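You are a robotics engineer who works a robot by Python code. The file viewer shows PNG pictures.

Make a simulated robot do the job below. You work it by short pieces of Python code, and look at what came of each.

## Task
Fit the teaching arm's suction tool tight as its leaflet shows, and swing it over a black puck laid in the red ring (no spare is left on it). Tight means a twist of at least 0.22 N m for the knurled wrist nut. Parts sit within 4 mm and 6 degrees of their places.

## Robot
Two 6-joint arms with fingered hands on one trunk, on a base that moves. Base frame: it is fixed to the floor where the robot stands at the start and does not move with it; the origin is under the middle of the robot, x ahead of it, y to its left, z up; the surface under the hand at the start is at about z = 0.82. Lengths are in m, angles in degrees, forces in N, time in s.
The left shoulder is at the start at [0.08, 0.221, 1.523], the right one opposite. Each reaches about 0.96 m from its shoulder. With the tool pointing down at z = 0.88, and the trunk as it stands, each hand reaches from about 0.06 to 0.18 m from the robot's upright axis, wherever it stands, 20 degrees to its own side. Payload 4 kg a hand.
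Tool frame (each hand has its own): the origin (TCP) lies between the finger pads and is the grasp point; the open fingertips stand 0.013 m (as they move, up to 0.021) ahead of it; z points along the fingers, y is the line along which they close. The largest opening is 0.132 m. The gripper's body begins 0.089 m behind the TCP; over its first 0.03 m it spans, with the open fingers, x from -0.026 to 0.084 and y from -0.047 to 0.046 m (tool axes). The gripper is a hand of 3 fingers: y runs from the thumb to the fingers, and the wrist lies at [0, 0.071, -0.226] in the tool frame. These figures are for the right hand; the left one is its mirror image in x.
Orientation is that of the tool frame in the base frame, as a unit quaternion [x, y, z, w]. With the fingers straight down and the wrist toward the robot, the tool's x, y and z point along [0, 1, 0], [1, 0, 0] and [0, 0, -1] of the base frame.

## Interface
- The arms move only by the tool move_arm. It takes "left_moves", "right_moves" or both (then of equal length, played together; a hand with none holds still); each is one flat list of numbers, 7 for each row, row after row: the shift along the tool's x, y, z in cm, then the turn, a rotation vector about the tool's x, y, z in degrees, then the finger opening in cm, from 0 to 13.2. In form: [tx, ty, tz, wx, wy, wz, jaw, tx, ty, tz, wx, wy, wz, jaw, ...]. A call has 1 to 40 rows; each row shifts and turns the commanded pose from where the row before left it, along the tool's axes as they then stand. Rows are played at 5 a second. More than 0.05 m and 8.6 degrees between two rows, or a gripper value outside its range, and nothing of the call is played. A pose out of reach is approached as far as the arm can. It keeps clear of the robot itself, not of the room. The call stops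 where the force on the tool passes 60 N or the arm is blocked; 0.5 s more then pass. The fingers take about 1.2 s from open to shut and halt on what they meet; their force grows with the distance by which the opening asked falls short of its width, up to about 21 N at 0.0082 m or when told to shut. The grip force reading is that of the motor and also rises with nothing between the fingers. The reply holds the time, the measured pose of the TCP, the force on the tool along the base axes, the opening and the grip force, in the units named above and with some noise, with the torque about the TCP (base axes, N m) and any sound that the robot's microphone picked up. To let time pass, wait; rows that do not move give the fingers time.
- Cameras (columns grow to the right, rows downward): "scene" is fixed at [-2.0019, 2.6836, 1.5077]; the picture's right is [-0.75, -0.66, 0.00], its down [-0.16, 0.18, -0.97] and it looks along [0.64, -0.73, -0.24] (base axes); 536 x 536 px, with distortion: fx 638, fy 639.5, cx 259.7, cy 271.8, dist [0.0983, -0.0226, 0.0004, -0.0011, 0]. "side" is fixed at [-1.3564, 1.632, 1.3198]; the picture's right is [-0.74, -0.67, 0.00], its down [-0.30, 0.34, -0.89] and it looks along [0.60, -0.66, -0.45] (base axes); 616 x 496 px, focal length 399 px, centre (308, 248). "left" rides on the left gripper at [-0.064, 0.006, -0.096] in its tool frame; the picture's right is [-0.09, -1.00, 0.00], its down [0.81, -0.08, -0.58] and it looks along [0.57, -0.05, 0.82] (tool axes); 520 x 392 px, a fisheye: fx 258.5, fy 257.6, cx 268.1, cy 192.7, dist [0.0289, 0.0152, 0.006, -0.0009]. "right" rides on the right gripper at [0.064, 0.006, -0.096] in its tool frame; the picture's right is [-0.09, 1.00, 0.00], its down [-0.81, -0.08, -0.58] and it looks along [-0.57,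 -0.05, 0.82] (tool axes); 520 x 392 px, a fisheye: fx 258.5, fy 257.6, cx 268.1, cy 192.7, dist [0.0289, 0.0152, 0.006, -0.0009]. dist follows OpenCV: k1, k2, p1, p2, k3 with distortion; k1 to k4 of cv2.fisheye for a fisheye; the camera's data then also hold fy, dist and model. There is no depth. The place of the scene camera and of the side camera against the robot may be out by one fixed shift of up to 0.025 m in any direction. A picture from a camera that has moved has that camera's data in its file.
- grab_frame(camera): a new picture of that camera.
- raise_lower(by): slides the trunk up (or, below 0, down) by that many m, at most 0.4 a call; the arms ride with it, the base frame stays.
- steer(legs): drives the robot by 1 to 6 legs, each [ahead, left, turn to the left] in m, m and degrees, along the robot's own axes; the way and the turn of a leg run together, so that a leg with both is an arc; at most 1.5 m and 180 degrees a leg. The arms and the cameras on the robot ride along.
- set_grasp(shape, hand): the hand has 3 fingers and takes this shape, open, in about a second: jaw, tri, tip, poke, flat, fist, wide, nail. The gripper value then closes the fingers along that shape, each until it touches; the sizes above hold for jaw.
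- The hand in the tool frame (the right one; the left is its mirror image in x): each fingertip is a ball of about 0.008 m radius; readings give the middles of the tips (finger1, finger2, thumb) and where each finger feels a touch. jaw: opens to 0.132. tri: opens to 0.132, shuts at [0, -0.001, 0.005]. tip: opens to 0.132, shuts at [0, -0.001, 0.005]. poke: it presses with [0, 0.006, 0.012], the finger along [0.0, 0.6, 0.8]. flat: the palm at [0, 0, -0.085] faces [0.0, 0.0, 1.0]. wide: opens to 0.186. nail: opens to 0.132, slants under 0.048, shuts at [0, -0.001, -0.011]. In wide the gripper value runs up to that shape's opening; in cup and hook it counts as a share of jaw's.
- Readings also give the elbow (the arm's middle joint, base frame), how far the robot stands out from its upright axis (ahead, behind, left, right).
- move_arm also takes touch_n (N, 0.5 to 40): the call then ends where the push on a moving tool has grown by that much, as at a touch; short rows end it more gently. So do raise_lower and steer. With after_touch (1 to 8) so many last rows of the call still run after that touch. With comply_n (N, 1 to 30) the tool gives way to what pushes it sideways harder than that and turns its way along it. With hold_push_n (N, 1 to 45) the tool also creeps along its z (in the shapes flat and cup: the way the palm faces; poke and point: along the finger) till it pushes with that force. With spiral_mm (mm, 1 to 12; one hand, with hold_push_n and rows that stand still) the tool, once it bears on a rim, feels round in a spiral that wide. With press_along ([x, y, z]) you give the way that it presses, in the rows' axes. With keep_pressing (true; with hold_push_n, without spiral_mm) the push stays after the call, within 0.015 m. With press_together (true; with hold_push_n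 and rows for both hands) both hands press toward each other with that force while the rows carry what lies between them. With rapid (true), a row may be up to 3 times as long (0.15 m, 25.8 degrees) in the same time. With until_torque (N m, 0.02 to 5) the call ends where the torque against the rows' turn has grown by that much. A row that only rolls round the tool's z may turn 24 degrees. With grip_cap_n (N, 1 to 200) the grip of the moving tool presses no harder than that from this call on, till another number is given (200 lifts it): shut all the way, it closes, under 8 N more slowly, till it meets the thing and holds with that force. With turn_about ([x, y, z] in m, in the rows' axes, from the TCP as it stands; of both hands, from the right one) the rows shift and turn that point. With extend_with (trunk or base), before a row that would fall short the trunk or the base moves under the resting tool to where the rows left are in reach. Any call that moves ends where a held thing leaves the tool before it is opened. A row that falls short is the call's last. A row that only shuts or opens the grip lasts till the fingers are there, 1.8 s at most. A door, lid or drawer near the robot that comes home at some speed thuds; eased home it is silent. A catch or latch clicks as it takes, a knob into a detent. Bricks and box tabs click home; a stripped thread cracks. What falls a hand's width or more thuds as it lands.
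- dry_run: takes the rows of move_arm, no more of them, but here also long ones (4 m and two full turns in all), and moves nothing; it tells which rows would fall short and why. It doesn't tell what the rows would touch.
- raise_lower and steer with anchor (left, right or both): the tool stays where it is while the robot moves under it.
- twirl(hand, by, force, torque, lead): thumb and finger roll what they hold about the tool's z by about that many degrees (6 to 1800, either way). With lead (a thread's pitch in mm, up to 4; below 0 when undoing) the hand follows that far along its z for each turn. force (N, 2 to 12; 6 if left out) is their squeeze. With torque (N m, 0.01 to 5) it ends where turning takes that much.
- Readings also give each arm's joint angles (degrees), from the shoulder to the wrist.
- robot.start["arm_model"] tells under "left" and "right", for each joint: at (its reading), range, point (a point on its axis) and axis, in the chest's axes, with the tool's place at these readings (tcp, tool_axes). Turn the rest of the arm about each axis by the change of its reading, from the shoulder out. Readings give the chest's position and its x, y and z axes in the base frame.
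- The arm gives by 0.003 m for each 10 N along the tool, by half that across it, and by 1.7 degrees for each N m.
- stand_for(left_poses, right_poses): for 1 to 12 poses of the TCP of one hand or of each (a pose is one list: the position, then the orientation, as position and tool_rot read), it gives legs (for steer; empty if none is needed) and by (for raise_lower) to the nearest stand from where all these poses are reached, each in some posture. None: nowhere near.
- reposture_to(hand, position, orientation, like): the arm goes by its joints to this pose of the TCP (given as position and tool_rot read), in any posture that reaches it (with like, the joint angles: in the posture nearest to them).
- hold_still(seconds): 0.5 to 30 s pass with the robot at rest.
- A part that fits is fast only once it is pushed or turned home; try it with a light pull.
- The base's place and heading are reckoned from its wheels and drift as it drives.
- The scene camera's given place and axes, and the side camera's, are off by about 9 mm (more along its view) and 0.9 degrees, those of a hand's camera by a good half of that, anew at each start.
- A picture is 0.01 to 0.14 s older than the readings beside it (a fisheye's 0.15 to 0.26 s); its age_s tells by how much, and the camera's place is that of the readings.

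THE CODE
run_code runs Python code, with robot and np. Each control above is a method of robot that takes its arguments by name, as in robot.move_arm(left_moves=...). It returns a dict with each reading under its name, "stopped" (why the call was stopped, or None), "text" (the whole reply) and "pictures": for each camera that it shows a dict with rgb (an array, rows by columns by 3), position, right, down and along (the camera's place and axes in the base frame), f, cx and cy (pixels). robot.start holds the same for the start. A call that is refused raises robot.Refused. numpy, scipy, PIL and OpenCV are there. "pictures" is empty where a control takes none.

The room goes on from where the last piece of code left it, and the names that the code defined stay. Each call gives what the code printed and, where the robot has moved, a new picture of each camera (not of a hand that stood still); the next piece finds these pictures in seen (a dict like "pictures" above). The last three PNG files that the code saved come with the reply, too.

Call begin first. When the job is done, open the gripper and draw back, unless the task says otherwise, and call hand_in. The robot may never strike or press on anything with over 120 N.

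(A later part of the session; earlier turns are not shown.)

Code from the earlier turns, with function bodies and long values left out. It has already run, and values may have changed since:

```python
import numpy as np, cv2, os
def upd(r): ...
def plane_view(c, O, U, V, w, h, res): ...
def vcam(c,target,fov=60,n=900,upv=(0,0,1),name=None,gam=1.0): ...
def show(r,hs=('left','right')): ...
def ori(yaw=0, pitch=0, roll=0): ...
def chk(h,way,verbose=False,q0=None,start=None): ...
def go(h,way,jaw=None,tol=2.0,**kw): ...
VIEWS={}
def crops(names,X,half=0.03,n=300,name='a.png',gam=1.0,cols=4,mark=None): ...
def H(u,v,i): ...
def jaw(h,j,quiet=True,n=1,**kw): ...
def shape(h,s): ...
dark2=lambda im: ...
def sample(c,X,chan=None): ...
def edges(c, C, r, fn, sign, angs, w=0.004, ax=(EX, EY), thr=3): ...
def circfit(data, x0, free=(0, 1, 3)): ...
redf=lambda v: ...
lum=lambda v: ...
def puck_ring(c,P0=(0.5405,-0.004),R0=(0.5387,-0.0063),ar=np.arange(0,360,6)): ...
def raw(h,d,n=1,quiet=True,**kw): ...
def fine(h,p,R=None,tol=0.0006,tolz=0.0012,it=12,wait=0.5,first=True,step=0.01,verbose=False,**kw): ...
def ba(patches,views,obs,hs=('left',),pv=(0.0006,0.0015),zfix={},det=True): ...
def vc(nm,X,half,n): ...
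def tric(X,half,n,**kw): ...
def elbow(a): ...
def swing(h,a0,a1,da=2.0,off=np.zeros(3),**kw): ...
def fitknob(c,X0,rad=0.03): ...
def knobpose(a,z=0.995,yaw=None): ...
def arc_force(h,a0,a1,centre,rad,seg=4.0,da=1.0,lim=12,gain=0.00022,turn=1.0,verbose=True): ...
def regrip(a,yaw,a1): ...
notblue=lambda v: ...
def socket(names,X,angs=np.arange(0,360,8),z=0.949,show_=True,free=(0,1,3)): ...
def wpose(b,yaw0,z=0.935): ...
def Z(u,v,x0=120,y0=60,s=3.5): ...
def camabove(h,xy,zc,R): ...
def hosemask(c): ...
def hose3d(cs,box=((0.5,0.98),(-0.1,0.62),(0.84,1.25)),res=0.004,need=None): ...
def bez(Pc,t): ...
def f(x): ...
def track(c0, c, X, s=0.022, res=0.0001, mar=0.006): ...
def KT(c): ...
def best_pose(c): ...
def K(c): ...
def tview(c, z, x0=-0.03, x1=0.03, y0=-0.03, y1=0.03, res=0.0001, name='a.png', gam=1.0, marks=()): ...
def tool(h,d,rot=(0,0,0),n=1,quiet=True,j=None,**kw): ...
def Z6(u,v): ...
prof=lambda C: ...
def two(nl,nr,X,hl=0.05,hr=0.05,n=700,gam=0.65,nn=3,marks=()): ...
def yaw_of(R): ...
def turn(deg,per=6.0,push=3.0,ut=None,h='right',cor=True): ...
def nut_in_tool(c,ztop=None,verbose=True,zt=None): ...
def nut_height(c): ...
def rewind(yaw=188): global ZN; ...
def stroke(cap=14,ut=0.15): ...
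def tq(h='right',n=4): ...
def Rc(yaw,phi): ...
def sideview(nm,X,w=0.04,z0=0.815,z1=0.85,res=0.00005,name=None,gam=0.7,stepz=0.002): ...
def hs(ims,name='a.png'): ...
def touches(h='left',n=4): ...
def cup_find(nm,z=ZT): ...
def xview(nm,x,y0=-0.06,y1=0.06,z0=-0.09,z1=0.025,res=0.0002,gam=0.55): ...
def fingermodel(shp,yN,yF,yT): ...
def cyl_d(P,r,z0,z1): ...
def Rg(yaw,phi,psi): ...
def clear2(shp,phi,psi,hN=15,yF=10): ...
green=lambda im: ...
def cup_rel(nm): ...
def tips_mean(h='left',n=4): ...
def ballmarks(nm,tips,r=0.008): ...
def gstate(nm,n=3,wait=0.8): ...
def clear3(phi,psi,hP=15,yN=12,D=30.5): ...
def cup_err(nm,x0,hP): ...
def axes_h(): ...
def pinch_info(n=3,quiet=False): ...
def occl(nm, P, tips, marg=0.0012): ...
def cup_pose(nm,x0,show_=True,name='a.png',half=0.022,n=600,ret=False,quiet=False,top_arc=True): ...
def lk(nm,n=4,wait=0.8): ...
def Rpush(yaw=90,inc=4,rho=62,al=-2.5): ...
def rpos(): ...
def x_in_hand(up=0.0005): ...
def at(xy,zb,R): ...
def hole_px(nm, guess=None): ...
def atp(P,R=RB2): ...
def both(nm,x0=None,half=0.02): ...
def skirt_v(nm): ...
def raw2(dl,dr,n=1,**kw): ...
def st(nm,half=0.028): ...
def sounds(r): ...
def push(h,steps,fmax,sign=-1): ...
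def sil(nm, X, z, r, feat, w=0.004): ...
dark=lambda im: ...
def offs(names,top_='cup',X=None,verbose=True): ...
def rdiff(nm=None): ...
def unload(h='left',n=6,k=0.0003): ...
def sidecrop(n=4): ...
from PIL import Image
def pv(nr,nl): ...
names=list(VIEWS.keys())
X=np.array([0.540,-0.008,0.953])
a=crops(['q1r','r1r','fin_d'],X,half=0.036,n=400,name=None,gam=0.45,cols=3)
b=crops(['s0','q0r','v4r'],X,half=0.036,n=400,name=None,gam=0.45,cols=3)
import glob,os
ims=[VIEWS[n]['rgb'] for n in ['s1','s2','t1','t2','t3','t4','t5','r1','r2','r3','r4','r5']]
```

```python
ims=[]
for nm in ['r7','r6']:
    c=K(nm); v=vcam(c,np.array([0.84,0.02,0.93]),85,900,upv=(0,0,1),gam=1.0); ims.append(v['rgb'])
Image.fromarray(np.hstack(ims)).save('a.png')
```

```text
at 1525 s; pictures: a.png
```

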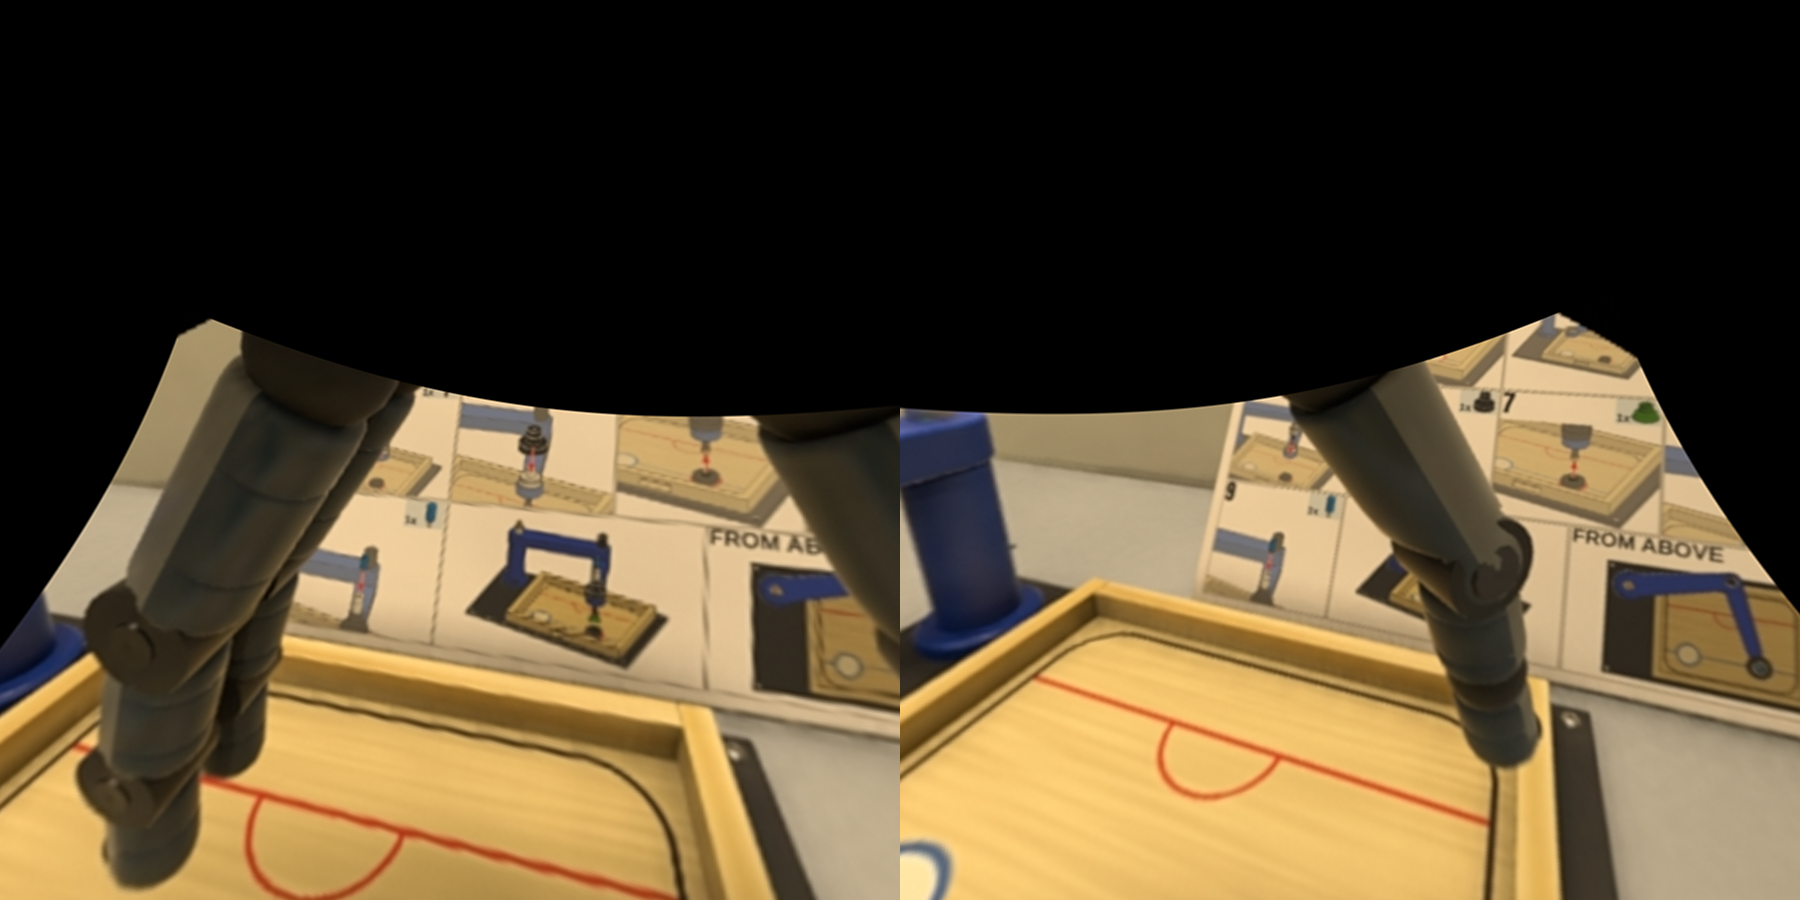

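```python
way=[(np.array([0.55,-0.17,1.01]),ori(105,65)),(np.array([0.45,-0.20,1.02]),ori(80,65))]
print(chk('right',way))
r=go('right',way,touch_n=4)
r=jaw('right',13.2,n=3)
way=[(np.array([0.46,0.30,1.10]),ori(-125,0))]
print(chk('left',way))
r=go('left',way,touch_n=4)
r=jaw('left',13.2,n=3)
r=upd(robot.hold_still(seconds=1.0)); show(r)
print(rdiff('fin_e'))
d=offs(['fin_e','fin_d'])
lk('fin_l',n=2,wait=0)
Image.fromarray(cv2.resize(VIEWS['fin_e']['rgb'],None,fx=2,fy=2,interpolation=cv2.INTER_CUBIC)).save('r.png')
Image.fromarray(cv2.resize(VIEWS['fin_l']['rgb'],None,fx=2,fy=2,interpolation=cv2.INTER_CUBIC)).save('l.png')
Image.fromarray(sidecrop()).save('s.png')
```

```text
[([26.5, 10.3, 0.0, 77.6, 19.1, -104.3, -129.3], 0), ([46.1, -9.2, 0.0, 101.1, 20.8, -106.3, -122.6], 0)]
t=1535.4 stopped=None
 right p=[0.4534, -0.1993, 1.0187] q=[0.073, 0.84, 0.535, 0.045] F=[0.5, -0.4, -0.5] T=[0.0, 0.02, 0.03] open=0.0095 grip=0.0 J=[46.3, -9.1, 0.0, 101.1, 20.7, -106.4, -122.9]
 extra: {"right joints allow a turn about the tool's z of": [10.0, -50.0]}
[([-14.8, -20.0, 0.0, 134.9, -37.3, -97.0, -121.1], 0)]
t=1541.0 stopped=None
 left p=[0.4582, 0.302, 1.1033] q=[0.954, -0.3, -0.001, 0.0] F=[0.3, 0.1, -0.4] T=[0.03, 0.0, 0.0] open=0.0395 grip=0.1 J=[-15.0, -21.0, 0.0, 136.1, -37.6, -97.2, -121.0]
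 extra: {"left joints allow a turn about the tool's z of": [50.0, -20.0]}
t=1543.5 stopped=None
 left p=[0.4581, 0.3021, 1.1032] q=[0.954, -0.3, 0.0, -0.001] F=[0.5, 0.4, -0.2] T=[0.01, -0.01, 0.0] open=0.1316 grip=0.0 J=[-15.1, -21.0, 0.0, 136.1, -37.6, -97.2, -120.9]
 right p=[0.4533, -0.1992, 1.0187] q=[0.074, 0.84, 0.536, 0.046] F=[-0.6, 0.5, -0.3] T=[0.01, 0.01, 0.01] open=0.1304 grip=0.1 J=[46.3, -9.1, 0.0, 101.1, 20.7, -106.4, -122.9]
 extra: {'left_mean force': [-0.07, -0.01, 0.23], 'right_mean force': [-0.05, 0.08, -0.21]}
-0.449999999999999
fin_e dir [ 0.84 -0.54] puck 0.33 (r 19.7)  tool -0.12 (r 12.3)  diff -0.45
fin_d dir [0.9  0.44] puck -2.10 (r 20.0)  tool -3.87 (r 13.3)  diff -1.77
tool - puck (mm) [-1.35 -1.28] res [0. 0.]
at 1544 s; pictures: scene, right, left, side, r.png, l.png, s.png
```

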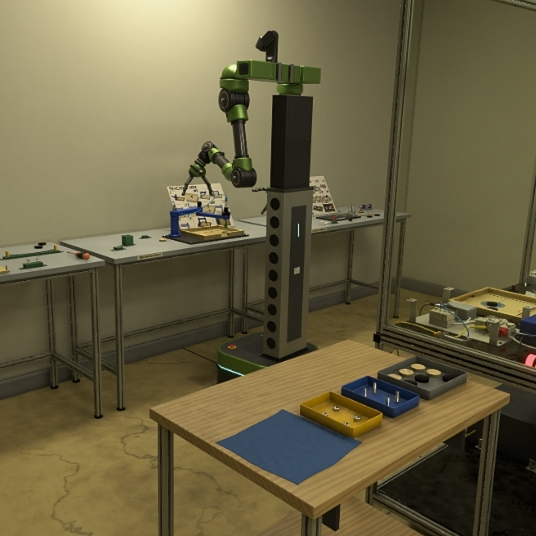

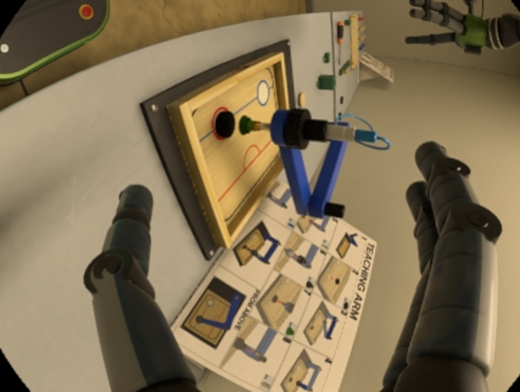

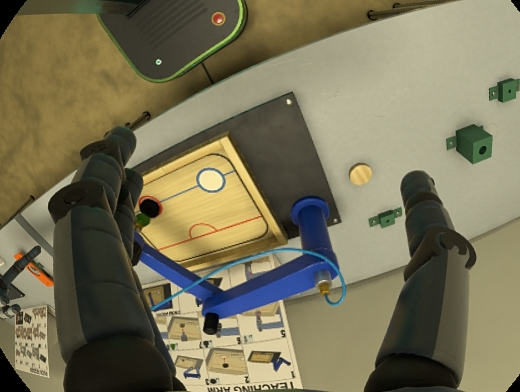

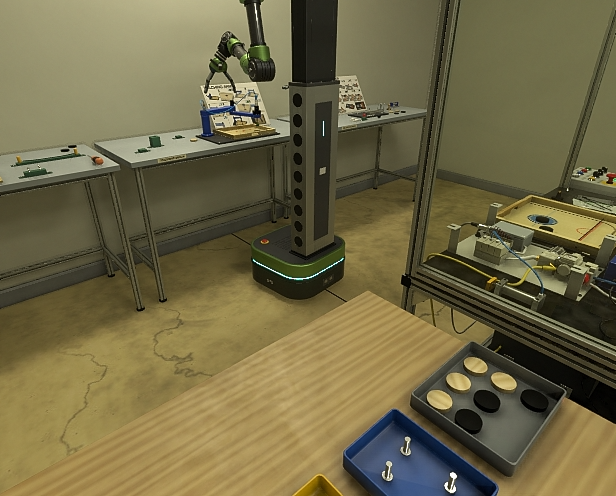

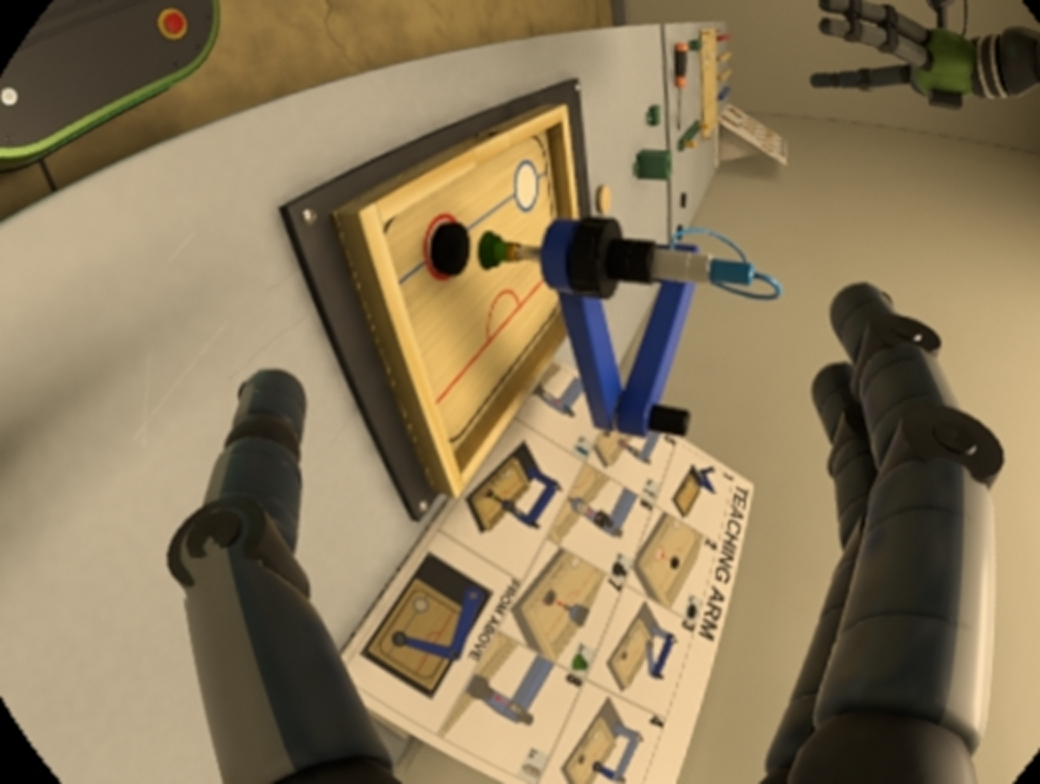

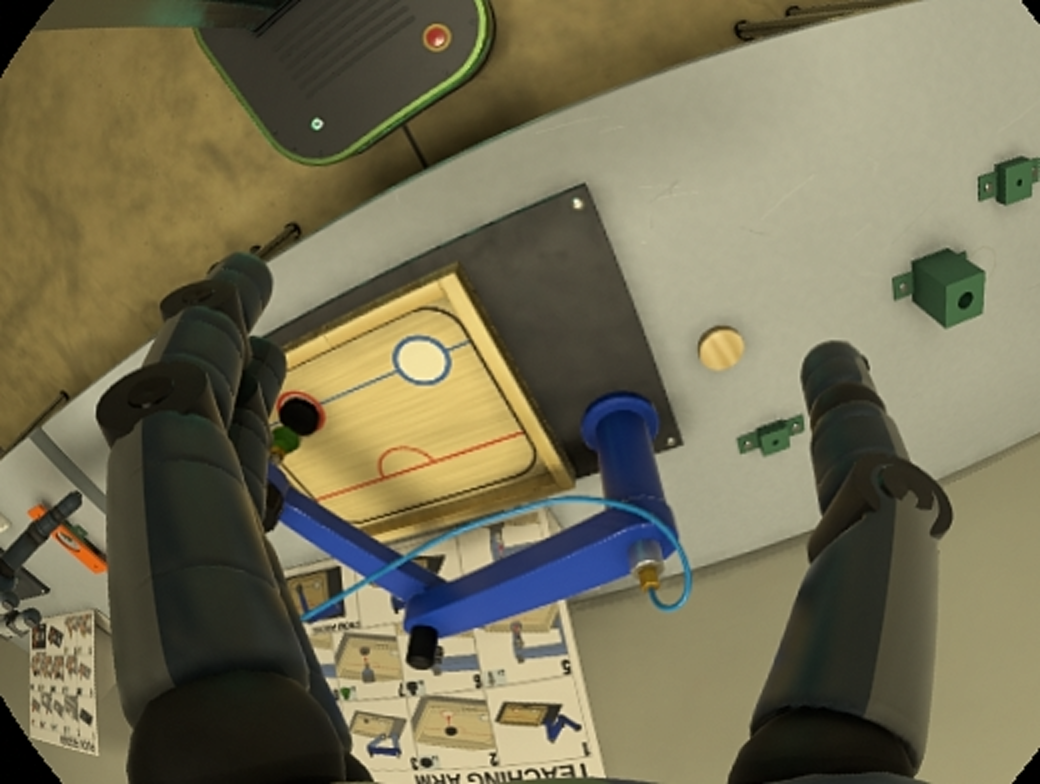

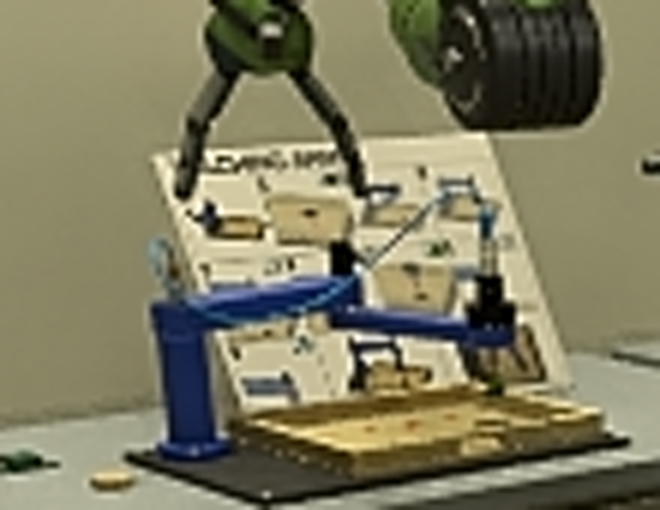

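Request:
hand_in()

```text
Handed in.
```

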